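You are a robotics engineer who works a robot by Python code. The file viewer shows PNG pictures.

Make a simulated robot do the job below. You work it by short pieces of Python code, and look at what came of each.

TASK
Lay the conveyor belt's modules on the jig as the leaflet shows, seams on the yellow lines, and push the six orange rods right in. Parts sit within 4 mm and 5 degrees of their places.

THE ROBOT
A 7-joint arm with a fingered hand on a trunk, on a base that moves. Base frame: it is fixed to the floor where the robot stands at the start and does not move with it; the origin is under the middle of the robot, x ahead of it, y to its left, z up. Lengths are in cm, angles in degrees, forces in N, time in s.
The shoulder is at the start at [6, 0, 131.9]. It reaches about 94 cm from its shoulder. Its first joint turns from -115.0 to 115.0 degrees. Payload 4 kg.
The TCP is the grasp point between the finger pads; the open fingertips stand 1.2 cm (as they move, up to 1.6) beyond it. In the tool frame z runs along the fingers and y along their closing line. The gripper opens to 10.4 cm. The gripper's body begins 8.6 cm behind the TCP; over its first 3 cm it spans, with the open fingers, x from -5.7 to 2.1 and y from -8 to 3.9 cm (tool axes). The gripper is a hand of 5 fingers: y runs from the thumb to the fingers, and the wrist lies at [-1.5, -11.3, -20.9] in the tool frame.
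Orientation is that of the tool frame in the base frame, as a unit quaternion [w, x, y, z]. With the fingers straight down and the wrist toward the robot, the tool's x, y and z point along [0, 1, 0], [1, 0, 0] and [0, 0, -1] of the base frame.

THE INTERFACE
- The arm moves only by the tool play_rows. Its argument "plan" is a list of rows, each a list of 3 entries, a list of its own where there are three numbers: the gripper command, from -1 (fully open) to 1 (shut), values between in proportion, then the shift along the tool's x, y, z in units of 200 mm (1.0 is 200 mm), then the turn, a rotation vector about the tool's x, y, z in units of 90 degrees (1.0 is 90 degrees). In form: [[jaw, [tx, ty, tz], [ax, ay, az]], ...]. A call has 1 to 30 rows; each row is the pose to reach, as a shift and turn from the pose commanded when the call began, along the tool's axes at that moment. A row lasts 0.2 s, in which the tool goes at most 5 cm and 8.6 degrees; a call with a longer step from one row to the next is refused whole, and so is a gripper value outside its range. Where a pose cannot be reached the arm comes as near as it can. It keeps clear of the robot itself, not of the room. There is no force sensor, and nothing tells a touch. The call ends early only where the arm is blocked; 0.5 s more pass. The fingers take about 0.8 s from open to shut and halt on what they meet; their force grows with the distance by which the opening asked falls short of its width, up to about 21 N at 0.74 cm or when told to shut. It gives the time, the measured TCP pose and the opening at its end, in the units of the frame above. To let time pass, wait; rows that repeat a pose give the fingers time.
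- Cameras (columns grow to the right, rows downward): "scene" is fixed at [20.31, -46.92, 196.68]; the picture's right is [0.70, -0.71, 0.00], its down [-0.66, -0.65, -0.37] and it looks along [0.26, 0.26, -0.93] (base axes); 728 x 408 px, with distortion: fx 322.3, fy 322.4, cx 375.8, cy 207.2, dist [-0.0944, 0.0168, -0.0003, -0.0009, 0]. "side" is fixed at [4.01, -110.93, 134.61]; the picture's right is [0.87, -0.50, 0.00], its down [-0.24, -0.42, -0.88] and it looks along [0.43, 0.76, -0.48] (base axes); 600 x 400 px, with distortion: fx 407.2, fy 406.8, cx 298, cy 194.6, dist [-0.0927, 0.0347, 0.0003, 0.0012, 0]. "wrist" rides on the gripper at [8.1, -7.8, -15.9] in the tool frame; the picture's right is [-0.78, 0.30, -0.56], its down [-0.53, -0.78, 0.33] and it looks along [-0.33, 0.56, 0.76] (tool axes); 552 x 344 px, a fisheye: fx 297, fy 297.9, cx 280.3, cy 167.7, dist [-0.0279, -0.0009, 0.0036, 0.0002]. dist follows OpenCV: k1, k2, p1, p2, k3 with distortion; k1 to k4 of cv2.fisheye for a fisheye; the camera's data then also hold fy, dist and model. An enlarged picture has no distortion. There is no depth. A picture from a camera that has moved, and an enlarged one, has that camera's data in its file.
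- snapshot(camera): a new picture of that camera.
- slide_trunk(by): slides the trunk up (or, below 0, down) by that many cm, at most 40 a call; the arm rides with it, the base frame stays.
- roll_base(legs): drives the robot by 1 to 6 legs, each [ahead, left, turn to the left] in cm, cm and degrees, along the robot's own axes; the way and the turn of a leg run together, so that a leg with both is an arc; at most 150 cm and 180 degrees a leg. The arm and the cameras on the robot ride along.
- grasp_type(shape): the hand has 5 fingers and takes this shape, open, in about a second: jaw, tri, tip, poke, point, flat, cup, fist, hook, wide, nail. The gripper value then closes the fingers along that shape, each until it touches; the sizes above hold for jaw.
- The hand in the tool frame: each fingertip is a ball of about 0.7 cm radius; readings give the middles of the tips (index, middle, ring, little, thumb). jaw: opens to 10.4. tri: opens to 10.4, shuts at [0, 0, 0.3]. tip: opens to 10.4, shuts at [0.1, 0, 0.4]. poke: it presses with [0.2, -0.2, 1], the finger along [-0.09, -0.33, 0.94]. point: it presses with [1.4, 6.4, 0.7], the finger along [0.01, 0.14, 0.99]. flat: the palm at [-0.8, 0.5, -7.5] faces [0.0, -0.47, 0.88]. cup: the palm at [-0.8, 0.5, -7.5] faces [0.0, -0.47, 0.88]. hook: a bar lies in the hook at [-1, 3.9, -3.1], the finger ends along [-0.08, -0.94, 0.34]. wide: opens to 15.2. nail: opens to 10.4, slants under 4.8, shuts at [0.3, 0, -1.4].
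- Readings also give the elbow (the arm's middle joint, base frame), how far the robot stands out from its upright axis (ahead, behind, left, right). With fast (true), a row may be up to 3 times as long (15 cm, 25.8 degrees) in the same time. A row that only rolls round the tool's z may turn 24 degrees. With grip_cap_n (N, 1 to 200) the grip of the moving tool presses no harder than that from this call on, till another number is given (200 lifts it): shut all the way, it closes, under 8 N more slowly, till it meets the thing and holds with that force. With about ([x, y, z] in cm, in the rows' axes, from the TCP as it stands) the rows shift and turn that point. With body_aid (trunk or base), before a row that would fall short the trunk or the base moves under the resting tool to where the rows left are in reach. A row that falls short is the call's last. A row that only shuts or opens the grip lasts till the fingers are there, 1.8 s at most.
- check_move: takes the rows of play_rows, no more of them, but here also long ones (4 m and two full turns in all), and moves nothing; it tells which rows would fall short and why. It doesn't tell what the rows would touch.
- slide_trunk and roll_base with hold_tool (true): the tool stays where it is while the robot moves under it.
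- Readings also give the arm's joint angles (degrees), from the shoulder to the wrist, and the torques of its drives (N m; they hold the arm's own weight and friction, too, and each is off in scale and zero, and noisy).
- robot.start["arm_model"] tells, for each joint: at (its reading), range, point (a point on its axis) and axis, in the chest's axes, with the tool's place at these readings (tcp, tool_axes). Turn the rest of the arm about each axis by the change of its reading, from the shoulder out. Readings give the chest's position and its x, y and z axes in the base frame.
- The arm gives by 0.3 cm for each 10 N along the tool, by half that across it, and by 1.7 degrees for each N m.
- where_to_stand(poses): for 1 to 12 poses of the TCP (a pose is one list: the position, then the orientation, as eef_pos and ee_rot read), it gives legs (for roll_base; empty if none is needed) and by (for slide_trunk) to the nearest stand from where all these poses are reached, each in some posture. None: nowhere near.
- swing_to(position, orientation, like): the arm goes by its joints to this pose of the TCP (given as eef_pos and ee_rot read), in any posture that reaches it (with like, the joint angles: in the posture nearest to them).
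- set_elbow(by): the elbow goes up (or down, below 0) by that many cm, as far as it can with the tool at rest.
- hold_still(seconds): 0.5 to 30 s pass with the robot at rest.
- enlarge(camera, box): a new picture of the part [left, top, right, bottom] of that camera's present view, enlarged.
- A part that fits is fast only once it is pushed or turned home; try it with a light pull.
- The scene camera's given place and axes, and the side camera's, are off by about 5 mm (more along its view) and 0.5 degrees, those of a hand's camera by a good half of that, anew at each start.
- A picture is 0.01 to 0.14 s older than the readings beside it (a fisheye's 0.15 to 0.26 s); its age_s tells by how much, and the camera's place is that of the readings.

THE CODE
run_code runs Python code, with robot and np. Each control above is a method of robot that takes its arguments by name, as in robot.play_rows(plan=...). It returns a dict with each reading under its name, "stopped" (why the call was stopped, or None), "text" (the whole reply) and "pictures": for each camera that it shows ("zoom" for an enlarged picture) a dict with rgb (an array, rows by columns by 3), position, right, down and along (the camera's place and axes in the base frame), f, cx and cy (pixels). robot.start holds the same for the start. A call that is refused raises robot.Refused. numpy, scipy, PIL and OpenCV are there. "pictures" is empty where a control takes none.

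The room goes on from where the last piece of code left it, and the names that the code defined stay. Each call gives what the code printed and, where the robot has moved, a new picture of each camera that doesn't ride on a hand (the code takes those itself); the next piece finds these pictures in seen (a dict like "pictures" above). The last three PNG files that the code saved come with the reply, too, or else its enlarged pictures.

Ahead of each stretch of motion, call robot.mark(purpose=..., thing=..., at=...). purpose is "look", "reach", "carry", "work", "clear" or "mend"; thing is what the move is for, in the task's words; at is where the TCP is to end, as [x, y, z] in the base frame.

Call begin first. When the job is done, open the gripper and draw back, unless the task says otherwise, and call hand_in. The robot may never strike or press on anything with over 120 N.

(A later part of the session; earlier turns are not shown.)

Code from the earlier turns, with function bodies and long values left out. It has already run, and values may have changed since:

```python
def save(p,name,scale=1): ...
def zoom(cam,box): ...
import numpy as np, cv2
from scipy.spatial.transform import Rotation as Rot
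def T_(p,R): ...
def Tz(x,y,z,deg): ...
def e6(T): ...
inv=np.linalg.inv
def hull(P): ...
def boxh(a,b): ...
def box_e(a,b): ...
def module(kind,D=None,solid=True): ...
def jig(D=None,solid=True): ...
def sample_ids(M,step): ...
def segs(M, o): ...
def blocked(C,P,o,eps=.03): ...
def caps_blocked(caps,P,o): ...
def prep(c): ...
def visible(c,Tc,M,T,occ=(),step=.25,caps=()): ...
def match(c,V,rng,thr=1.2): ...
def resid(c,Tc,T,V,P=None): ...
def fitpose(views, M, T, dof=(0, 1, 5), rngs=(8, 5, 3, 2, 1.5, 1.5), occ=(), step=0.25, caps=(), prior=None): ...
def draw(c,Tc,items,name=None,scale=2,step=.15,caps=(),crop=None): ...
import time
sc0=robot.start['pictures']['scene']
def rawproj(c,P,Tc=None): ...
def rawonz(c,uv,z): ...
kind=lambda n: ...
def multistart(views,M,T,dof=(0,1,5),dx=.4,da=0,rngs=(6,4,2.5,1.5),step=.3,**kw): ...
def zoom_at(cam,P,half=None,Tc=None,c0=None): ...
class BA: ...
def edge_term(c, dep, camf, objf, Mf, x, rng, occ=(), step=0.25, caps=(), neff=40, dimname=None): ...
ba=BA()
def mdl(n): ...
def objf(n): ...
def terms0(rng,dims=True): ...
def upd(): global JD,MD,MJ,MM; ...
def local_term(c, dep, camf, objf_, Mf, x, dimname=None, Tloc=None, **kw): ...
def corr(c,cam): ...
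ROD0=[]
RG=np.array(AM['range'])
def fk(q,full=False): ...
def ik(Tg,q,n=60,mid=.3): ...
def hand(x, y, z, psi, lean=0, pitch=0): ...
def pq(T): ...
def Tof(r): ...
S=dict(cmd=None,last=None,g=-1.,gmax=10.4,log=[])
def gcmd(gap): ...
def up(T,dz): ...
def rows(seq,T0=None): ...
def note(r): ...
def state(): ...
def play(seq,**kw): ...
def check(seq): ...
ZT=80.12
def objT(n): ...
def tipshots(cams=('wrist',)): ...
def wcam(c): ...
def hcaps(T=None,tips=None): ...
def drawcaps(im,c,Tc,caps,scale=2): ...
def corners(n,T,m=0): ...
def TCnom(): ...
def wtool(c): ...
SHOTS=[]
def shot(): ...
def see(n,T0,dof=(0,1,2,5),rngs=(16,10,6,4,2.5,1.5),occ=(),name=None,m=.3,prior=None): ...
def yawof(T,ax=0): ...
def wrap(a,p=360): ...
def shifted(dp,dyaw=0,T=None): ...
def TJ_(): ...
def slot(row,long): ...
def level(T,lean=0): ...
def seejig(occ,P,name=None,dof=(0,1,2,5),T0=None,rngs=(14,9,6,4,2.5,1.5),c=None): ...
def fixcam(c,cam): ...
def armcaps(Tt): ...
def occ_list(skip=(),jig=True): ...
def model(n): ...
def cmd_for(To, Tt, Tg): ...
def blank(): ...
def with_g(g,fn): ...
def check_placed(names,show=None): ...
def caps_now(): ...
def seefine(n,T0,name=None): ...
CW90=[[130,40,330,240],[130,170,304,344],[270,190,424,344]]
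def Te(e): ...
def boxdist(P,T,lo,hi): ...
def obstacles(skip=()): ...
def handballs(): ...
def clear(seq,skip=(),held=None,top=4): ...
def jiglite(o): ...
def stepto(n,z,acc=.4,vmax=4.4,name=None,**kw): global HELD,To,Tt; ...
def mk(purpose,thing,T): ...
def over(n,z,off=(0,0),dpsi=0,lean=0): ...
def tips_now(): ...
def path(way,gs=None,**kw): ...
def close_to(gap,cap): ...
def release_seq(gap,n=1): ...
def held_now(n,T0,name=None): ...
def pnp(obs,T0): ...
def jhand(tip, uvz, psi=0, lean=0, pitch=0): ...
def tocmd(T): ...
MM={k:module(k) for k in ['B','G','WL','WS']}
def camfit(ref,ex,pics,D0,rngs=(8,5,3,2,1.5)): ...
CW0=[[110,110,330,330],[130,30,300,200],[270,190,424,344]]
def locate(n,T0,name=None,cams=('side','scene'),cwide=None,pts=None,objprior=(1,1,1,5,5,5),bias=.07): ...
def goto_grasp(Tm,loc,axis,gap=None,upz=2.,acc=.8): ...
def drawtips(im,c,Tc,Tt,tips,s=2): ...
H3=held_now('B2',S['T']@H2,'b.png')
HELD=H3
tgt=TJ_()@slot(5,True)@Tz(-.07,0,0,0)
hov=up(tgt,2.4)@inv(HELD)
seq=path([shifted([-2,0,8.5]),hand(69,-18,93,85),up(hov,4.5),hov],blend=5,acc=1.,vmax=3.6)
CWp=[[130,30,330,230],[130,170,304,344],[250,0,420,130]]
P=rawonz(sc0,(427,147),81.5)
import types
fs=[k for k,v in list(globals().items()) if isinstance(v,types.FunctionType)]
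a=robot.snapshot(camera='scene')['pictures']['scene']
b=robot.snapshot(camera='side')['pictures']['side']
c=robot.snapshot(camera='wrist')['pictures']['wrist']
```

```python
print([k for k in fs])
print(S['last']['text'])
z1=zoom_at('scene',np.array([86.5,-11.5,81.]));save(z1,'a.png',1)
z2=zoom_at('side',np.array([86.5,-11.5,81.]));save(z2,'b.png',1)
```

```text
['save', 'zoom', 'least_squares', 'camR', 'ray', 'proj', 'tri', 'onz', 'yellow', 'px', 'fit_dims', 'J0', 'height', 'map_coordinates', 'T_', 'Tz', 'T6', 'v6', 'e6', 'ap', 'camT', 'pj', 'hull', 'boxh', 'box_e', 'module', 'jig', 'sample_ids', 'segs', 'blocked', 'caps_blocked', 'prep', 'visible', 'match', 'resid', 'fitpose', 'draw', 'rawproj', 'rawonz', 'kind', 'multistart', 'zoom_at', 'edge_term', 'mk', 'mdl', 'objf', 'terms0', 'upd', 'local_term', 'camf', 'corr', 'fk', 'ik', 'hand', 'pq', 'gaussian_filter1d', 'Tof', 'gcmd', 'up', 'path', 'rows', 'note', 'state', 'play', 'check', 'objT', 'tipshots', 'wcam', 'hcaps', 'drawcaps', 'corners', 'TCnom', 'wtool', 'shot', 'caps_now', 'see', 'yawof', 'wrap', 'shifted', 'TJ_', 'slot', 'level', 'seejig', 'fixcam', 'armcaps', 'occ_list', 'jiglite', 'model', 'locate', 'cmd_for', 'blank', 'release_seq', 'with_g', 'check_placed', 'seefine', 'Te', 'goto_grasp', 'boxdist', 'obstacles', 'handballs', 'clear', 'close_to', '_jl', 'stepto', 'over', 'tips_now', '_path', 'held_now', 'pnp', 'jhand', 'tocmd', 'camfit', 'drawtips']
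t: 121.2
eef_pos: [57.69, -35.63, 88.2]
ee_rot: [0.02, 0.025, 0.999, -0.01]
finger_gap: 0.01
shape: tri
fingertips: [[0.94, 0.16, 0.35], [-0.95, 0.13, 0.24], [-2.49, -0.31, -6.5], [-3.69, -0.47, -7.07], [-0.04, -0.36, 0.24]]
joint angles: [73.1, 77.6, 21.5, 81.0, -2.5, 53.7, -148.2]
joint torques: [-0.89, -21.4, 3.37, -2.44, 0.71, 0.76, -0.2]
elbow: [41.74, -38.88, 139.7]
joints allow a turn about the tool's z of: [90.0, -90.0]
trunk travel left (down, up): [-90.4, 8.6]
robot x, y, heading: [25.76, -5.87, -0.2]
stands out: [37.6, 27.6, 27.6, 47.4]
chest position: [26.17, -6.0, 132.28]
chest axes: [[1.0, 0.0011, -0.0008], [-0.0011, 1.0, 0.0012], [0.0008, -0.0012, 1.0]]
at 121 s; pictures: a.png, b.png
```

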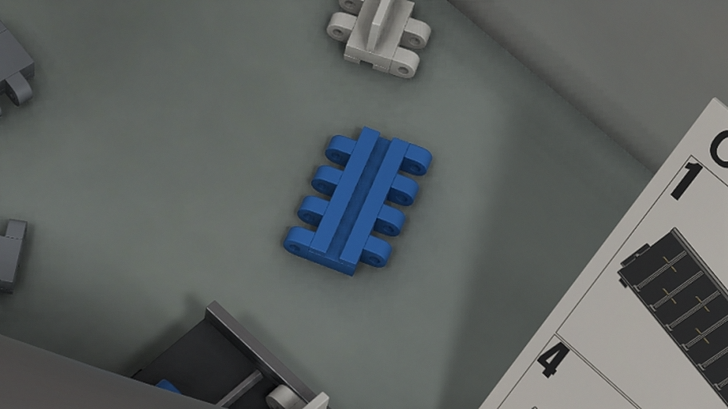

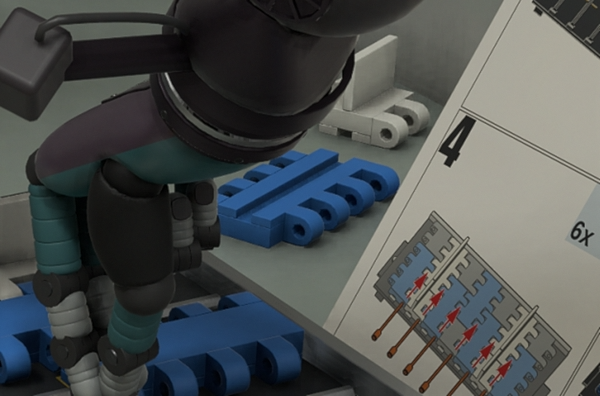

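```python
FL=T_([0,0,1.58],Rot.from_euler('x',180,degrees=True).as_matrix())
best=None
vs=[(z1,fixcam(z1,'scene')),(z2,fixcam(z2,'side'))]
acp=armcaps(S['Tw'])
for dx in(-.6,0,.6):
  for dy in(-.6,0,.6):
    for a in(17,22,27):
        T,i=fitpose(vs,MM['B'],Tz(86.5+dx,-11.5+dy,ZT,a)@FL,dof=(0,1,5),rngs=(14,9,6,4,2.5,1.5),caps=acp)
        if best is None or i['sc']>best[1]['sc']:best=(T,i)
TB2=best[0];print(e6(TB2),best[1]);draw(z1,vs[0][1],[(MM['B'],TB2)],'a.png',1.5)
np.set_printoptions(precision=2,suppress=True,linewidth=200)
for k,s in enumerate(SHOTS):
    t=s['tips'];print(k,s['T'][:3,3],round(yawof(s['T'],1)),'I',t[0],'M',t[1],'R',t[2],'T',t[4])
```

```text
[ 86.287 -11.52   81.7   180.      0.     20.319] {'n': 685, 'inl': 0.88, 'rms': 0.32, 'sc': 499.52902078166926}
0 [44.98 19.88 85.53] 44 I [ 0.58  6.75 -0.15] M [-1.09  6.65 -0.06] R [-2.73  6.84 -0.48] T [ 0.05 -6.65 -0.31]
1 [44.96 20.04 81.62] 44 I [ 0.55  6.43 -0.01] M [-1.04  6.44  0.  ] R [-2.71  6.49 -0.38] T [-0.02 -6.33 -0.01]
2 [45.08 20.11 81.41] 44 I [0.54 5.68 0.34] M [-1.07  5.66  0.44] R [-2.76  5.   -0.06] T [ 0.   -5.62  0.35]
3 [ 60.67 -15.45  87.52] -4 I [0.62 5.27 0.4 ] M [-1.15  5.43  0.46] R [-2.76  5.   -0.06] T [-0.05 -5.69  0.23]
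4 [ 61.03 -15.42  86.37] -4 I [0.63 5.58 0.4 ] M [-1.15  5.56  0.37] R [-2.76  5.   -0.06] T [-0.01 -5.57  0.34]
5 [ 60.85 -15.36  86.12] -4 I [0.63 5.58 0.4 ] M [-1.15  5.56  0.37] R [-2.76  5.   -0.06] T [-0.15 -5.59  0.29]
6 [ 40.19 -32.68  87.88] -28 I [0.87 5.75 0.18] M [-0.9   5.92  0.48] R [-2.58 -0.61 -4.95] T [-0.06 -5.83  0.2 ]
7 [ 40.17 -32.53  83.53] -28 I [0.84 1.69 0.37] M [-0.85  1.69  0.27] R [-2.5  -0.7  -5.59] T [-0.08 -1.74  0.2 ]
8 [ 40.01 -32.68  83.24] -28 I [0.78 0.7  0.4 ] M [-1.03  0.71  0.26] R [-2.51 -0.71 -6.07] T [-0.06 -0.9   0.14]
9 [ 65.8  -20.89  90.15] -92 I [0.78 0.7  0.4 ] M [-1.01  0.55  0.31] R [-2.47 -0.36 -6.51] T [-0.06 -0.9   0.14]
10 [ 65.52 -20.83  89.51] -91 I [0.78 0.7  0.4 ] M [-1.01  0.55  0.31] R [-2.47 -0.36 -6.51] T [-0.06 -0.9   0.14]
11 [ 65.52 -20.83  89.51] -91 I [0.78 0.7  0.4 ] M [-1.01  0.55  0.31] R [-2.47 -0.36 -6.51] T [-0.06 -0.9   0.14]
12 [ 65.5  -20.96  87.83] -91 I [0.78 0.7  0.4 ] M [-1.01  0.55  0.31] R [-2.47 -0.36 -6.51] T [-0.06 -0.9   0.14]
13 [62.74 -8.62 94.01] -7 I [0.82 5.81 0.3 ] M [-0.87  5.91  0.38] R [-2.51 -0.7  -5.42] T [-0.01 -5.84  0.02]
14 [ 88.87 -14.51  94.05] -7 I [ 0.65  8.15 -1.35] M [-1.11  8.03 -1.1 ] R [-2.93  7.57 -1.23] T [ 0.08 -8.24 -1.45]
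15 [ 89.78 -14.52  81.34] -7 I [0.62 6.35 0.  ] M [-1.11  6.45  0.1 ] R [-2.67  6.41 -0.27] T [ 0.02 -6.39 -0.1 ]
16 [ 89.79 -14.51  81.42] -7 I [0.55 5.73 0.31] M [-1.1   5.63  0.5 ] R [-2.73  5.04  0.08] T [-0.02 -5.67  0.17]
17 [ 60.02 -25.5   88.38] -4 I [0.59 5.55 0.42] M [-1.1   5.63  0.5 ] R [-2.85  4.94  0.04] T [ 0.01 -5.48  0.35]
18 [ 60.1  -25.39  87.9 ] -3 I [0.59 5.55 0.42] M [-1.1   5.63  0.5 ] R [-2.85  4.94  0.04] T [ 0.03 -5.59  0.29]
19 [ 60.22 -25.36  86.25] -3 I [0.53 5.44 0.38] M [-1.14  5.53  0.51] R [-2.85  4.94  0.04] T [-0.11 -5.6   0.12]
20 [83.56  0.35 85.21] 84 I [ 0.61  6.62 -0.23] M [-1.08  6.56 -0.03] R [-2.78  6.73 -0.42] T [-0.11 -6.6  -0.19]
21 [83.81  0.49 81.4 ] 84 I [0.6  6.11 0.11] M [-1.19  6.38  0.21] R [-2.85  6.17 -0.12] T [ 0.01 -6.1   0.  ]
22 [83.81  0.49 81.4 ] 84 I [0.6  6.11 0.11] M [-1.19  6.38  0.21] R [-2.85  6.17 -0.12] T [ 0.01 -6.1   0.  ]
23 [83.72  0.5  81.47] 84 I [0.58 5.77 0.32] M [-1.11  5.57  0.22] R [-2.76  5.32  0.  ] T [ 0.   -5.41  0.38]
24 [ 64.87 -30.61  88.63] -3 I [0.61 5.36 0.43] M [-1.08  5.37  0.47] R [-2.69  5.54  0.  ] T [ 0.   -5.41  0.38]
25 [ 64.17 -32.31  87.22] -3 I [0.61 5.36 0.43] M [-1.08  5.37  0.47] R [-2.69  5.54  0.  ] T [ 0.   -5.41  0.38]
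26 [ 64.17 -32.31  87.22] -3 I [0.61 5.36 0.43] M [-1.08  5.37  0.47] R [-2.69  5.54  0.  ] T [ 0.   -5.41  0.38]
27 [ 64.42 -32.34  87.34] -3 I [0.61 5.36 0.43] M [-1.08  5.37  0.47] R [-2.69  5.54  0.  ] T [ 0.   -5.41  0.38]
28 [ 64.19 -37.18  86.27] -6 I [0.61 3.66 0.41] M [-0.99  3.69  0.38] R [-2.64  3.73  0.03] T [-0.03 -3.78  0.28]
29 [ 64.15 -36.48  86.09] -6 I [0.43 3.8  0.37] M [-0.99  3.69  0.38] R [-2.64  3.73  0.03] T [-0.1  -3.81  0.3 ]
30 [ 64.13 -35.83  86.33] -6 I [0.61 3.69 0.4 ] M [-0.99  3.69  0.38] R [-2.64  3.73  0.03] T [ 0.03 -3.81  0.27]
31 [ 64.04 -35.08  86.36] -8 I [0.61 3.69 0.4 ] M [-0.99  3.69  0.38] R [-2.64  3.73  0.03] T [-0.06 -3.83  0.2 ]
32 [95.13  9.07 85.42] 64 I [0.65 5.88 0.28] M [-1.07  6.3   0.15] R [-2.81  6.41 -0.17] T [ 0.01 -6.4  -0.13]
33 [95.33  8.95 81.14] 64 I [0.65 6.03 0.19] M [-1.07  6.3   0.15] R [-2.81  6.41 -0.17] T [ 0.01 -6.4  -0.13]
34 [95.38  9.02 81.16] 64 I [0.66 5.25 0.42] M [-1.07  5.28  0.32] R [-2.7   4.47  0.11] T [ 0.   -5.82  0.16]
35 [95.46  8.79 82.85] 64 I [0.56 5.4  0.41] M [-1.07  5.28  0.32] R [-2.7   4.47  0.11] T [ 0.   -5.82  0.16]
36 [ 59.74 -35.72  88.11] -3 I [0.54 5.07 0.38] M [-1.09  5.08  0.46] R [-2.71  5.04  0.12] T [ 0.05 -5.12  0.36]
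37 [85.63 -7.75 85.14] 85 I [0.83 5.69 0.44] M [-0.89  5.92  0.46] R [-2.47 -0.65 -5.25] T [-0.02 -5.91  0.22]
38 [85.75 -7.75 81.27] 85 I [0.93 4.34 0.42] M [-0.91  4.34  0.42] R [-2.55 -0.71 -5.72] T [ 0.04 -4.14  0.41]
39 [85.85 -7.7  81.21] 85 I [0.91 3.87 0.39] M [-0.89  3.92  0.41] R [-2.5  -0.69 -6.15] T [ 0.   -3.67  0.31]
40 [85.66 -7.7  82.75] 85 I [0.74 4.   0.44] M [-0.89  3.92  0.41] R [-2.6  -0.42 -6.64] T [ 0.01 -3.68  0.25]
41 [85.67 -7.71 82.75] 85 I [0.91 3.95 0.46] M [-0.9   3.82  0.41] R [-2.6  -0.42 -6.64] T [ 0.13 -3.85  0.25]
42 [ 57.69 -35.63  88.2 ] 87 I [0.94 0.16 0.35] M [-0.95  0.13  0.24] R [-2.49 -0.31 -6.5 ] T [-0.04 -0.36  0.24]
at 121 s; pictures: a.png
```

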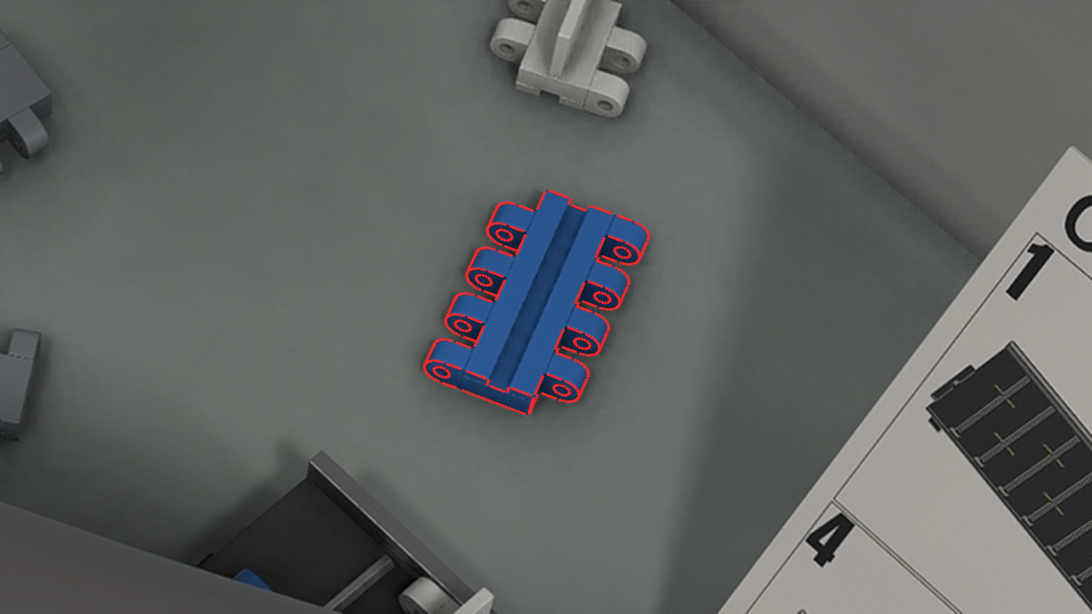

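```python
np.set_printoptions(precision=3,suppress=True,linewidth=200)
ba.x['B2']=np.array([86.287,-11.52,20.32])
print(RG,CW0,CW90,CWp,ROD0)
for psi in(101.2,-78.8):
    Tg=hand(58.2,-63.2,ZT+1.2,psi);print(psi,robot.check_move(plan=rows([(1,up(S['cmd'],6)),(1,up(Tg,8)),(1,Tg)]))['text'][:300])
```

```text
[[-112.  112.]
 [ -18.  155.]
 [-147.  147.]
 [   2.  152.]
 [-164.  164.]
 [-115.  115.]
 [-172.  172.]] [[110, 110, 330, 330], [130, 30, 300, 200], [270, 190, 424, 344]] [[130, 40, 330, 240], [130, 170, 304, 344], [270, 190, 424, 344]] [[130, 30, 330, 230], [130, 170, 304, 344], [250, 0, 420, 130]] [(array([ 35.471, -56.864,  82.9  ]), array([ 51.524, -57.788,  82.851])), (array([ 35.216, -60.658,  83.009]), array([ 51.332, -61.603,  82.852])), (array([ 34.999, -64.403,  82.943]), array([ 51.126, -65.389,  82.86 ])), (array([ 34.754, -68.093,  83.01 ]), array([ 50.91 , -69.019,  82.838])), (array([ 34.526, -71.99 ,  82.948]), array([ 50.685, -72.956,  82.85 ])), (array([ 34.295, -75.773,  82.986]), array([ 50.473, -76.776,  82.811]))]
101.2 would fall short: row 2, 3 (row 2: joint 4 at its end (1 is at the shoulder); short by 7.8 cm and 4.0 degrees; no clear posture reaches the last pose from here; it does with the base 7.1 cm ahead and -7.1 to the left and the trunk moved by -30.0; with body_aid the robot looks for a place from which 
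-78.8 every row is in reach
fingertips at the last pose, as now bent (base frame): [[59.0, -63.2, 81.0], [57.1, -63.6, 81.1], [55.5, -63.3, 87.9], [54.4, -63.4, 88.4], [58.0, -62.8, 81.2]]
at 121 s; pictures: scene, side
```

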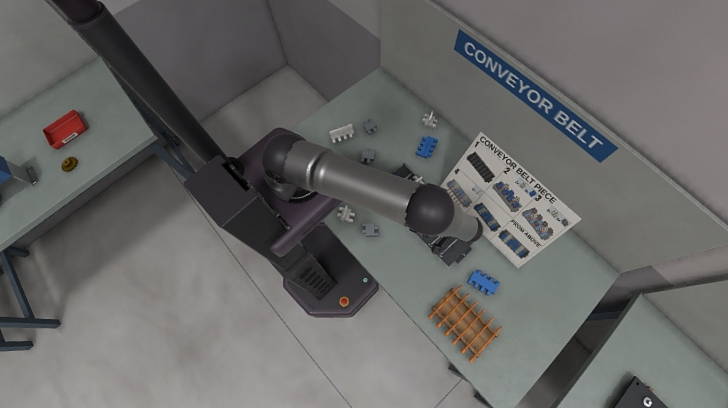

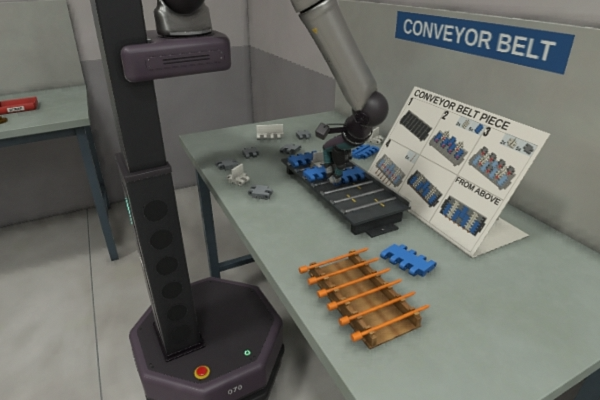

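```python
np.set_printoptions(precision=1,suppress=True,linewidth=200)
for k,(c,T,q,tq) in enumerate(S['log']): print(k,T[:3,3],round(yawof(T,1)),np.array(q),np.array(tq), np.degrees(Rot.from_matrix(T[:3,:3]@c[:3,:3].T).as_rotvec()))
np.set_printoptions(precision=3,suppress=True,linewidth=200)
```

```text
0 [ 24.  -37.5 114.1] 0 [ 109.2   34.9   35.6  111.1   29.7   35.9 -103.6] [ -0.2 -14.5   3.   -5.3   0.8   0.3  -0.2] [0.  0.2 0.1]
1 [ 24.  -37.5 114. ] 0 [ 109.2   35.    35.7  111.2   29.7   35.9 -103.7] [ -0.2 -14.5   3.   -5.3   0.8   0.3  -0.2] [0.1 0.1 0.1]
2 [45.  19.9 85.5] 44 [  35.5  104.3   54.1  105.9   25.3  -36.6 -116.4] [ -0.3 -15.7   7.    2.8  -0.2   0.4  -0.2] [ 0.1  0.1 -0.1]
3 [45.  20.  81.6] 44 [  35.   109.6   52.5  100.8   21.1  -34.7 -116.4] [ -0.  -15.2   6.5   2.9  -0.3   0.6  -0.2] [ 0.1  0.1 -0.1]
4 [45.1 20.1 81.4] 44 [  34.8  109.7   52.4  100.4   21.1  -34.6 -116.3] [ -0.1 -15.    5.8   2.6  -0.2   0.4  -0.3] [ 0.1  0.2 -0.1]
5 [ 60.7 -15.4  87.5] -4 [  58.    94.1   53.6   85.    44.8  -28.  -112.9] [ -0.7 -20.8   7.2  -0.8  -0.1   0.5  -0.3] [ 0.  0. -0.]
6 [ 61.  -15.4  86.4] -4 [  58.7   96.7   53.9   83.1   42.2  -25.5 -112. ] [ -0.8 -20.    7.5   0.4  -0.1   0.7  -0.2] [-0.1  0.4 -0.2]
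7 [ 60.9 -15.4  86.1] -4 [  59.    96.8   53.9   83.4   41.7  -25.7 -111.7] [ -1.6 -19.4   6.9   1.    0.1   0.8  -0.3] [ 0.   0.4 -0.3]
8 [ 60.9 -15.3  86.1] -4 [  58.9   96.9   53.9   83.3   41.6  -25.6 -111.7] [ -0.3 -20.5   7.2  -0.3  -0.1   0.4  -0.2] [ 0.   0.4 -0.2]
9 [ 40.2 -32.7  87.9] -28 [  96.    92.5   50.4  103.3   28.1  -32.1 -102. ] [  0.3 -18.3   6.8   1.   -0.2   0.3  -0.3] [ 0.1 -0.1 -0. ]
10 [ 40.2 -32.7  87.9] -28 [  96.1   92.5   50.4  103.4   28.1  -32.1 -102. ] [ -0.4 -17.7   7.    0.9  -0.2   0.2  -0.2] [0.  0.  0.1]
11 [ 40.2 -32.5  83.5] -28 [  96.2   99.7   49.3   98.1   22.8  -31.5 -102.4] [  0.1 -16.9   7.1   1.5  -0.3   0.2  -0.3] [0.  0.  0.2]
12 [ 40.  -32.7  83.2] -28 [  96.2   99.8   49.2   98.1   22.7  -31.4 -102.4] [ -0.3 -17.4   7.1   1.4  -0.2   0.3  -0.3] [0.  0.  0.2]
13 [ 65.8 -20.9  90.2] -92 [ 36.8 105.5  78.5  53.   49.9 -87.3 -62.6] [  0.1 -23.4   5.5   0.3  -0.7  -0.3  -0.2] [ 0.1  0.1 -0.1]
14 [ 65.5 -20.8  89.5] -91 [ 36.3 105.9  76.3  54.1  47.5 -87.4 -60.4] [ -0.6 -23.4   5.4   0.1  -0.8  -0.6  -0.2] [ 0.3 -0.1 -0. ]
15 [ 65.5 -21.   87.8] -91 [ 34.8 107.4  75.5  51.1  47.1 -85.8 -60.4] [ -0.8 -22.2   4.8  -0.4  -0.5  -0.2  -0.2] [ 0.3  0.2 -0.3]
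16 [ 65.5 -20.9  87.7] -91 [ 34.7 107.4  75.4  51.1  47.1 -85.8 -60.4] [ -0.3 -23.3   5.2  -0.2  -0.6  -0.5  -0.2] [ 0.3  0.2 -0.3]
17 [62.7 -8.6 94. ] -7 [  54.9   95.3   66.2   90.8   46.5  -45.3 -112.3] [  0.1 -19.7   7.8   0.3  -0.3   0.5  -0.3] [0.  0.2 0.1]
18 [ 88.9 -14.5  94. ] -7 [  54.9   95.3   66.2   90.7   46.6  -45.2 -112.4] [  0.1 -19.6   8.1   0.5  -0.5   0.4  -0.2] [0.  0.2 0.1]
19 [ 88.9 -14.5  94. ] -7 [  54.9   95.3   66.2   90.8   46.5  -45.2 -112.4] [ -0.1 -19.9   8.    0.3  -0.5   0.4  -0.2] [0.  0.2 0. ]
20 [ 89.8 -14.5  81.3] -7 [  48.4  107.1   58.5   74.8   35.1  -35.2 -105.7] [ -0.6 -20.5   6.6   0.8  -0.2   0.3  -0.2] [0. 0. 0.]
21 [ 89.8 -14.5  81.4] -7 [  48.4  107.    58.5   74.8   35.2  -35.2 -105.8] [  0.2 -18.9   6.1   0.9  -0.1   0.1  -0.2] [0. 0. 0.]
22 [ 60.  -25.5  88.4] -4 [ 101.8   92.7   42.4  120.1   12.6  -28.3 -109. ] [ -0.6 -14.7   6.1   2.9  -0.1   0.3  -0.3] [-0.1  0.2 -0.1]
23 [ 60.1 -25.4  87.9] -3 [ 103.7   94.9   42.1  119.3    9.6  -26.8 -109.2] [ -0.5 -15.4   5.9   3.   -0.1   0.5  -0.2] [-0.1  0.3 -0.2]
24 [ 60.2 -25.4  86.2] -3 [ 104.6   97.7   41.1  116.8    7.1  -25.  -109.1] [ -0.1 -14.3   5.4   3.3  -0.2   0.2  -0.3] [-0.2  0.1  0.2]
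25 [ 60.2 -25.3  86.2] -3 [ 104.5   97.8   41.1  116.7    7.1  -25.  -109.1] [ -0.1 -14.8   5.6   3.2  -0.1   0.4  -0.2] [-0.2  0.1  0.2]
26 [83.6  0.3 85.2] 84 [  23.5   87.6   29.1   67.6   11.7   35.2 -113.3] [ -0.3 -21.9   4.6  -3.1   0.7   0.3  -0.3] [-0.1  0.2 -0.2]
27 [83.8  0.5 81.4] 84 [  21.7   93.6   28.2   61.3   12.6   36.  -115.8] [ -0.3 -23.    4.2  -2.9   0.8   0.4  -0.2] [-0.1  0.3  0. ]
28 [83.7  0.5 81.5] 84 [  21.6   93.4   28.1   61.5   12.5   35.9 -115.7] [ -0.8 -21.6   3.8  -3.    0.7   0.4  -0.2] [-0.2  0.4  0. ]
29 [ 64.9 -30.6  88.6] -3 [  93.1   86.8   43.3  109.8   20.6  -18.1 -107.3] [  0.1 -17.6   6.2   1.4  -0.    0.4  -0.2] [ 0.2 -0.   0. ]
30 [ 64.2 -32.3  87.2] -3 [ 108.    99.4   47.   107.7    4.4  -13.8 -111.1] [ -0.9 -15.1   7.    2.4  -0.1   0.4  -0.2] [ 0.   0.3 -0.2]
31 [ 64.4 -32.3  87.3] -3 [ 107.3   99.3   47.2  107.4    4.6  -14.  -110.9] [ -0.9 -16.3   7.    2.9   0.1   0.3  -0.2] [-0.1  0.3 -0.1]
32 [ 64.2 -37.2  86.3] -6 [  93.4   88.    40.4   99.1   21.    -9.4 -107.6] [ -0.1 -18.    6.3   0.1   0.    0.2  -0.3] [0.2 0.1 0.1]
33 [ 64.2 -36.5  86.1] -6 [  94.5   89.4   41.5  100.6   19.4  -12.4 -107.5] [ -3.5 -12.2   4.7   5.6   0.4   2.3  -0.1] [-0.3 -0.2 -0.5]
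34 [ 64.1 -35.8  86.3] -6 [  94.    88.6   41.1  101.4   19.6  -11.9 -106.8] [ -0.8 -17.8   5.9   0.8   0.1   0.4  -0.2] [0.  0.1 0.1]
35 [ 64.  -35.1  86.4] -8 [  94.8   89.5   41.9  103.1   19.3  -15.  -105.9] [ -0.5 -17.3   6.4   1.2   0.1   0.2  -0.2] [0.3 0.2 0. ]
36 [95.1  9.1 85.4] 64 [  3.5  92.5  18.1  44.4  30.8  33.5 -94.7] [ -0.3 -24.6   2.9  -6.1   0.8   0.1  -0.3] [-0.   0.4 -0.1]
37 [95.3  8.9 81.1] 64 [  2.  100.7  18.   34.   30.1  35.9 -94.4] [ -0.6 -25.    2.   -6.    0.7   0.2  -0.2] [-0.   0.4 -0.3]
38 [95.4  9.  81.2] 64 [  1.9 100.6  17.9  33.9  30.1  35.9 -94.3] [ -0.1 -23.2   1.2  -5.3   0.5   0.2  -0.3] [-0.1  0.2 -0.3]
39 [95.5  8.8 82.8] 64 [  3.   97.1  18.3  38.7  30.   34.8 -94.6] [  0.1 -26.    2.6  -5.9   0.8   0.2  -0.3] [-0.   0.4 -0.3]
40 [ 59.7 -35.7  88.1] -3 [ 100.4   84.1   40.1  107.5   19.8   -9.2 -111.2] [ -0.5 -16.9   5.8   0.7   0.    0.3  -0.2] [-0.2  0.2 -0. ]
41 [85.6 -7.7 85.1] 85 [  28.8   90.4   28.7   57.6    7.8   46.4 -116.5] [  0.2 -23.7   4.   -3.4   0.8   0.4  -0.3] [ 0.1 -0.  -0.2]
42 [85.6 -7.8 85.1] 85 [  28.9   90.4   28.7   57.7    7.8   46.4 -116.6] [ -0.5 -23.4   4.2  -3.6   0.8   0.5  -0.2] [ 0.1 -0.  -0.2]
43 [85.8 -7.8 81.3] 85 [  27.4   96.5   28.7   50.8    7.4   47.4 -117.8] [ -0.7 -22.8   3.8  -3.9   0.9   0.4  -0.3] [ 0.1 -0.  -0.2]
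44 [85.8 -7.7 81.2] 85 [  27.4   96.7   28.8   50.6    7.4   47.4 -117.9] [ -0.  -22.7   3.1  -3.4   0.6   0.3  -0.2] [ 0.2 -0.  -0.2]
45 [85.7 -7.7 82.8] 85 [  27.9   94.3   28.8   53.3    7.4   47.  -117.3] [ -0.  -24.1   4.   -3.5   0.9   0.6  -0.2] [ 0.1 -0.  -0.2]
46 [85.7 -7.7 82.8] 85 [  27.9   94.3   28.8   53.2    7.4   47.  -117.3] [ -0.2 -23.5   4.   -3.7   1.    0.5  -0.3] [ 0.1 -0.  -0.2]
47 [ 57.7 -35.6  88.2] 87 [  73.1   77.6   21.5   81.    -2.5   53.7 -148.2] [ -0.9 -21.4   3.4  -2.4   0.7   0.8  -0.2] [-0.2  0.2 -0.1]
at 121 s; pictures: none, as the robot has not moved
```

```python
_obst=obstacles
TRACK=Tz(35.47,-56.86,ZT,-3.4)
def obstacles(skip=()):
    O=_obst(skip)
    if 'rack' not in skip: O.append(('rack',TRACK,[0,-21.5,0],[16.2,2.5,3.2]))
    return O
Th=over('B5',5.,dpsi=-180);Tg=over('B5',1.2,dpsi=-180);print(e6(Th),yawof(Th,1))
mk('reach','long blue module',Tg)
r=robot.grasp_type(shape='wide');S['gmax']=15.2;S['g']=-1.;note(r)
mid=hand(57.5,-46,92,10)
sq=path([mid,up(Th,2.5),Th],gs=[gcmd(11.7)]*3,vmax=4.4,blend=4)
time.sleep(.3);shot();clear(sq,skip=['B5']);r=check(sq)
if 'every row is in reach' in r['text']:
    play(sq);time.sleep(.3);shot();Tm=seefine('B5',objT('B5'),'a.png');print(S['last']['fingertips'])
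```

```text
[ 58.201 -63.174  85.12  180.      0.     11.193] -78.80725231659619
clearance [('B4', (2.3, 0)), ('B3', (2.4, 0)), ('deck', (3.9, 0)), ('WL2', (4.5, 0))] of 25
25 rows: every row is in reach
fingertips at the last pose, as now bent (base frame): [[60.2, -71.0, 86.4], [58.6, -71.4, 86.3], [56.9, -71.3, 86.5], [55.1, -71.2, 88.5], [56.4, -55.2, 86.5]]
t 127.8 stop None pos [58.15, -63.17, 85.21] err [-0.051  0.004  0.09 ] [-0.022  0.228  0.057] gap 11.82 q [93.0, 95.9, 49.0, 69.2, 48.2, -38.1, -87.5] chest [26.1, -6.13, 132.45]
B5 [ 58.002 -63.086  79.988  -0.095  -0.114 101.271] {'n': 413, 'inl': 0.88, 'rms': 0.35, 'sc': 288.22900234753}
[[0.59, 6.48, -0.17], [-1.06, 6.61, -0.02], [-2.83, 6.65, -0.3], [-4.26, 6.35, -2.4], [-0.09, -6.64, -0.16]]
at 128 s; pictures: scene, side, a.png
```

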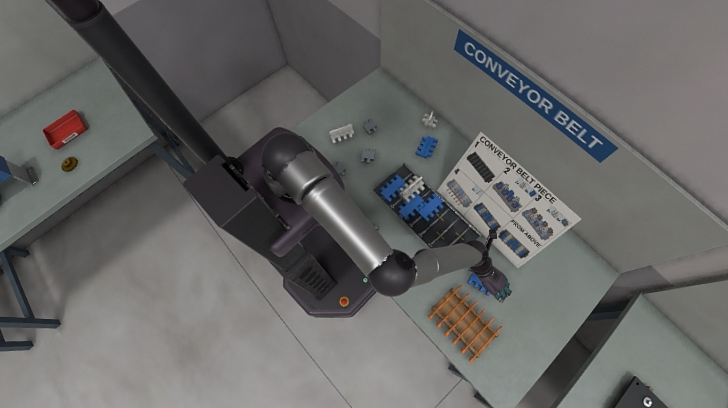

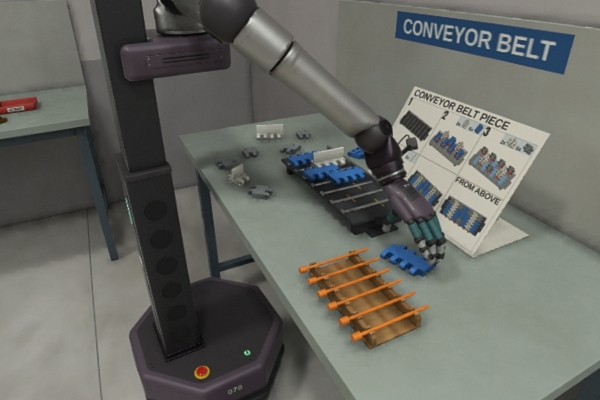

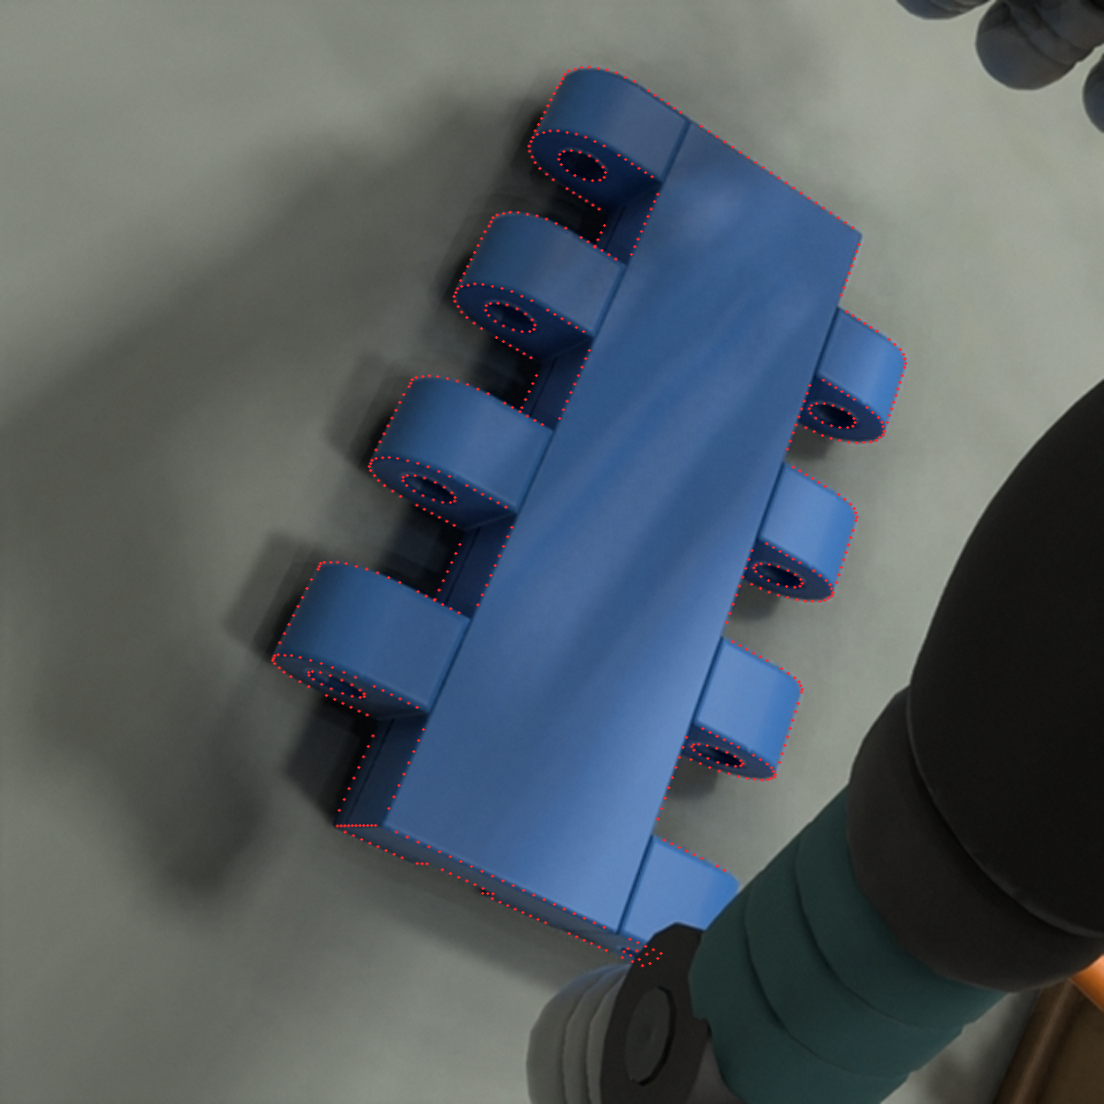

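```python
xs=np.sign(Tm[:3,1]@S['Tw'][:3,0]);print(xs)
goto_grasp(Tm,[0,.1*xs,1.15],1)
close_to(9.4,7)
H0=held_now('B5',Tm)
mk('carry','long blue module',TJ_()@Tz(-2.5,-5,1.2,0))
play(path([up(S['cmd'],2.)],acc=.25,vmax=1.))
H1=held_now('B5',S['T']@H0,'a.png');print(S['last']['fingertips'])
```

```text
-1.0
step [-0.038  0.043 -4.088] 0.17068744176697237
t 129.4 stop None pos [57.98, -63.16, 81.02] err [-0.183 -0.028 -0.012] [-0.023  0.228 -0.113] gap 11.82 q [91.4, 100.6, 47.8, 63.8, 45.4, -35.7, -86.1] chest [26.2, -6.1, 132.16]
t 130.7 stop None pos [57.92, -63.15, 81.18] err [-0.243 -0.018  0.148] [-0.137  0.217 -0.227] gap 9.83 q [91.4, 100.5, 47.8, 63.9, 45.3, -35.8, -86.0] chest [26.19, -6.09, 132.17]
[[0.58, 5.82, 0.28], [-1.08, 5.58, 0.44], [-2.66, 5.03, 0.02], [-4.31, 5.02, -1.62], [-0.06, -5.69, 0.28]]
{'n': 292, 'inl': 0.8, 'rms': 0.29, 'sc': 190.33436965115771} in tool [  0.089   0.077   1.12  179.866   0.574 -90.379]
t 132.2 stop None pos [58.05, -63.11, 82.94] err [-0.113  0.022 -0.092] [ 0.091  0.239 -0.113] gap 9.82 q [92.4, 99.2, 49.0, 66.0, 46.1, -37.1, -87.3] chest [26.12, -6.0, 132.69]
{'n': 294, 'inl': 0.83, 'rms': 0.33, 'sc': 198.29155241042713} in tool [   0.093    0.114    1.228 -178.482   -0.     -89.995]
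[[0.58, 5.82, 0.28], [-1.08, 5.58, 0.44], [-2.66, 5.03, 0.02], [-4.31, 5.02, -1.62], [0.09, -5.7, 0.25]]
at 132 s; pictures: scene, side, a.png
```

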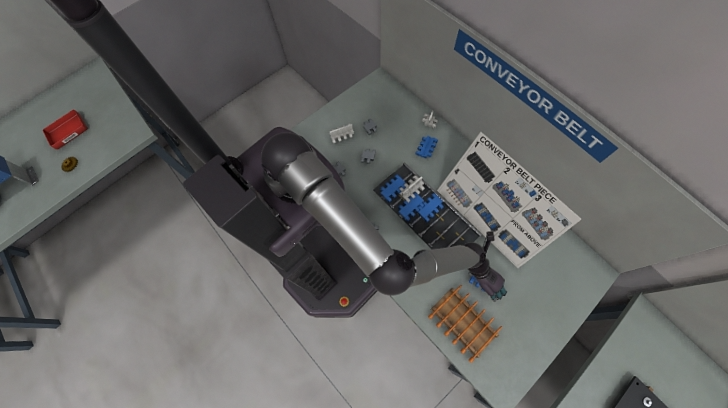

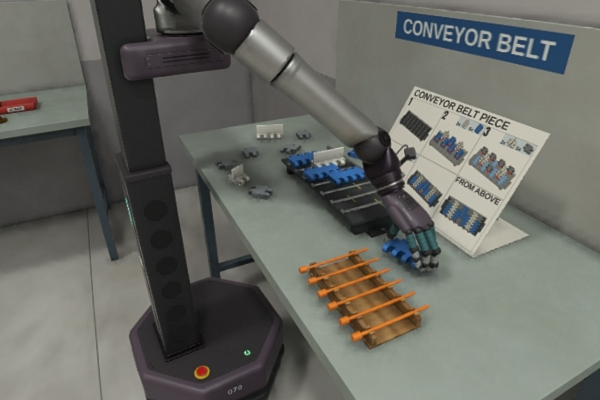

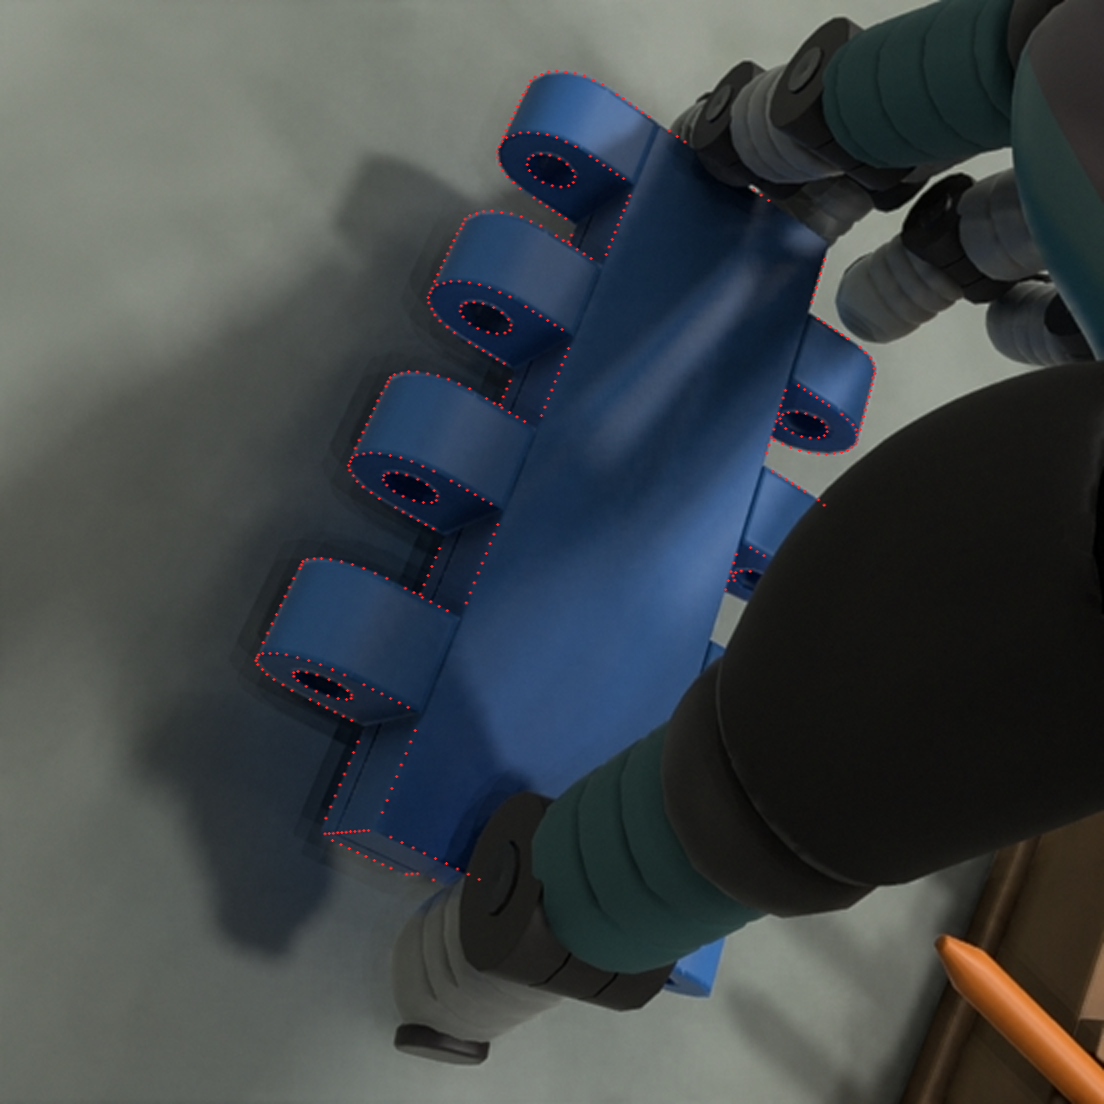

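```python
HELD=H1
flip=Tz(0,0,0,180) if abs(wrap(yawof(S['T']@HELD)-yawof(S['T'],1)))>90 else np.eye(4)
HELD=HELD@flip;print(e6(HELD))
tgt=TJ_()@Tz(-2.57,-5,0,0)
Tend=up(tgt,2.4)@inv(HELD);Tend=level(Tend);print(e6(Tend),yawof(Tend,1))
m1=hand(58.3,-62,86.6,-72);m2=hand(58.9,-50,88.0,-38)
sq=path([m1,m2],vmax=1.6,wmax=3.5,acc=.25,blend=3);clear(sq,skip=['B5'],held=('B5',HELD),top=5);r=check(sq)
play(sq);H2=held_now('B5',S['T']@HELD,'a.png');print(S['last']['fingertips'])
```

```text
[  0.093   0.114   1.228 178.482   0.     90.005]
[ 59.564 -35.79   88.213 180.      0.     86.639] -3.360987425714869
clearance [('deck', (1.4, 9)), ('table', (1.7, 0)), ('rack', (2.6, 3)), ('fence', (4.3, 18)), ('leaflet', (9.1, 0))] of 19
19 rows: every row is in reach
fingertips at the last pose, as now bent (base frame): [[63.7, -53.1, 87.7], [62.5, -54.3, 87.6], [61.1, -55.2, 88.0], [60.1, -56.5, 89.6], [54.4, -46.4, 87.9]]
t 136.5 stop None pos [58.88, -50.05, 87.99] err [-0.02 -0.05 -0.01] [-0.151  0.309 -0.305] gap 9.75 q [102.0, 87.2, 44.3, 94.0, 31.9, -20.4, -99.7] chest [26.06, -6.05, 132.46]
{'n': 286, 'inl': 0.91, 'rms': 0.33, 'sc': 212.10475292260622} in tool [ -0.03   -0.022   1.335 176.187  -1.276  89.48 ]
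[[0.59, 5.66, 0.35], [-1.08, 5.58, 0.44], [-2.66, 5.03, 0.02], [-4.31, 5.02, -1.62], [0.08, -5.66, 0.22]]
at 137 s; pictures: scene, side, a.png
```

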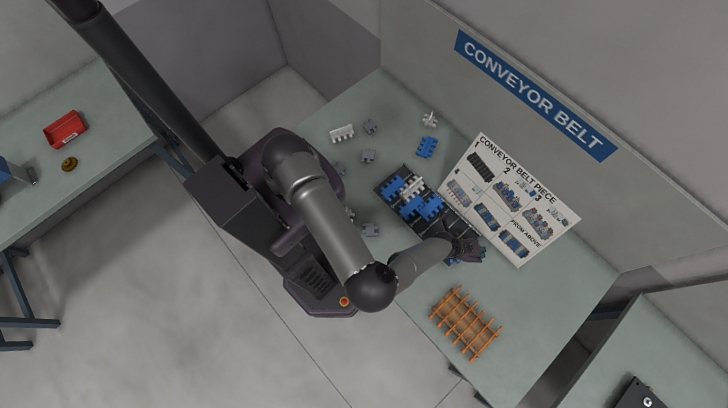

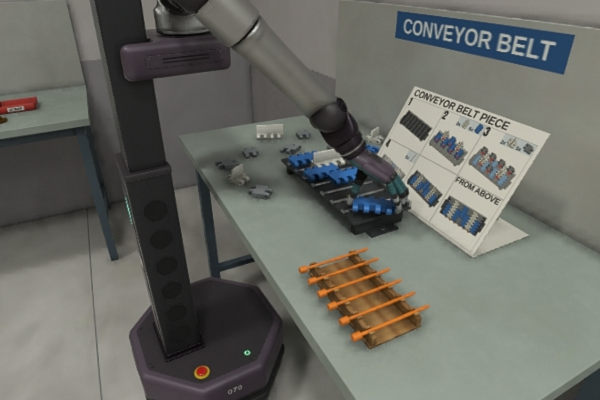

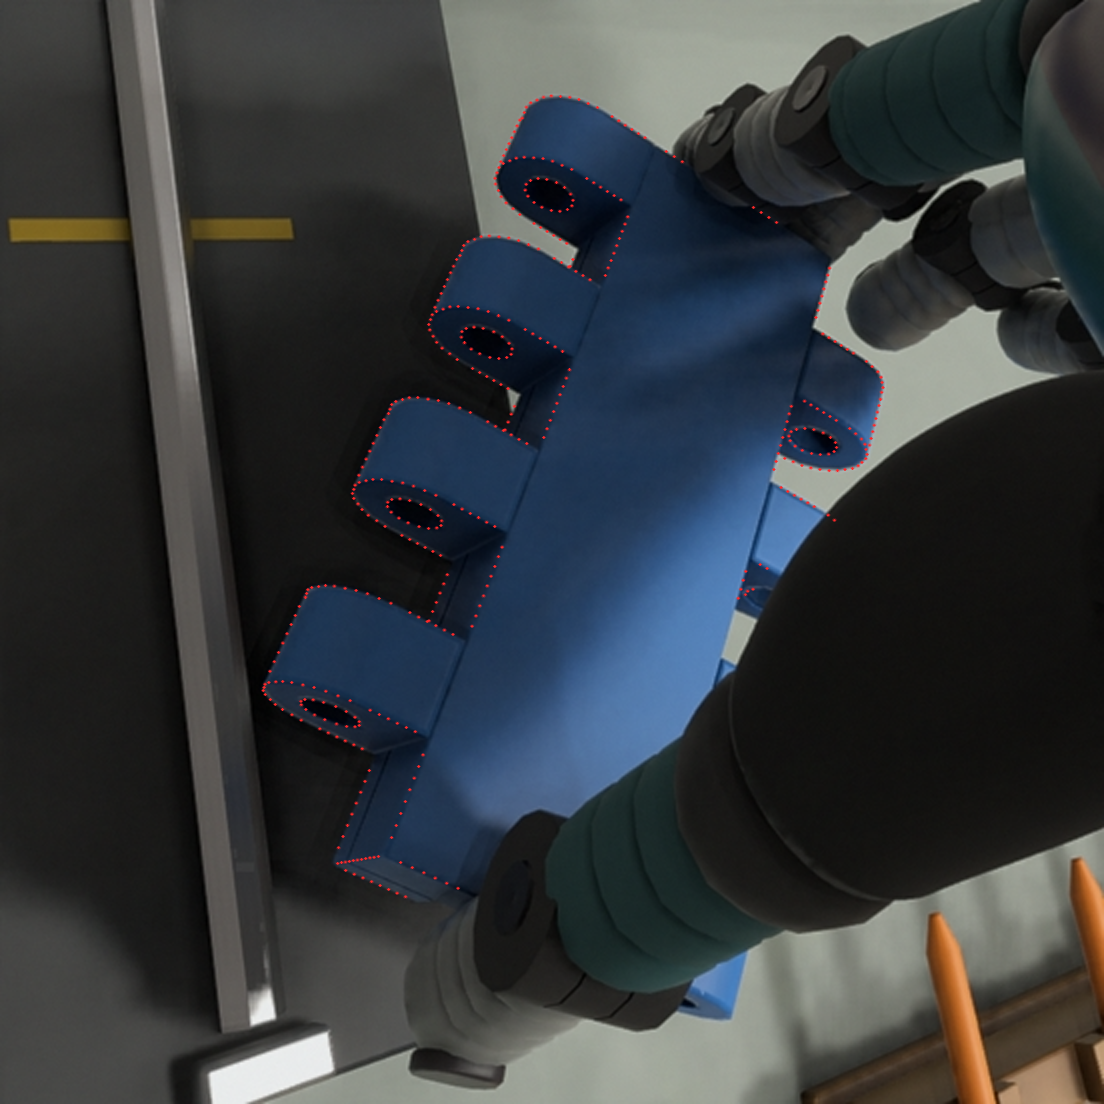

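```python
HELD=H2
Tend=up(tgt,2.05)@inv(HELD);print(e6(Tend),yawof(Tend,1))
sq=path([up(Tend,.25),Tend],vmax=1.6,wmax=3.5,acc=.25,blend=1);clear(sq,skip=['B5'],held=('B5',HELD),top=5)
play(sq);time.sleep(.3);shot();To,Tt=locate('B5',S['Tw']@HELD,name='a.png')
```

```text
[ 59.674 -35.73   87.972 178.759  -3.824  86.113] -3.9702411101172843
clearance [('B3', (0.5, 16)), ('deck', (1.8, 2)), ('B4', (3.8, 16)), ('fence', (4.1, 16)), ('table', (6.2, 0))] of 17
t 140.5 stop None pos [59.62, -35.79, 88.04] err [-0.054 -0.06   0.068] [-0.126  0.157  0.038] gap 9.94 q [101.4, 84.9, 39.5, 105.1, 19.7, -3.6, -109.8] chest [26.07, -6.08, 132.29]
 wrist [-2.412 -5.013  2.247  3.826 -1.155 -0.153] 0.94 cam [ 0.026 -0.079  0.188  0.055 -0.188 -0.058] 0.77 
 fixed [-2.391 -4.949  2.225  3.848 -1.238 -0.239] 364 0.89 [('held', 330, 0.94), ('side', 363, 0.9)]
  B5 in jig [-2.43  -5.002  2.256  3.858 -1.172 -0.154] | in tool [   0.053    0.186    1.339 -179.908   -0.115   89.556] | tool-cmd [-0.074 -0.078  0.2  ] tips [[0.64, 5.73, 0.32], [-1.11, 5.71, 0.46], [-2.66, 5.03, 0.02], [-4.31, 5.02, -1.62], [-0.01, -5.47, 0.24]]
at 140 s; pictures: scene, side, a.png
```

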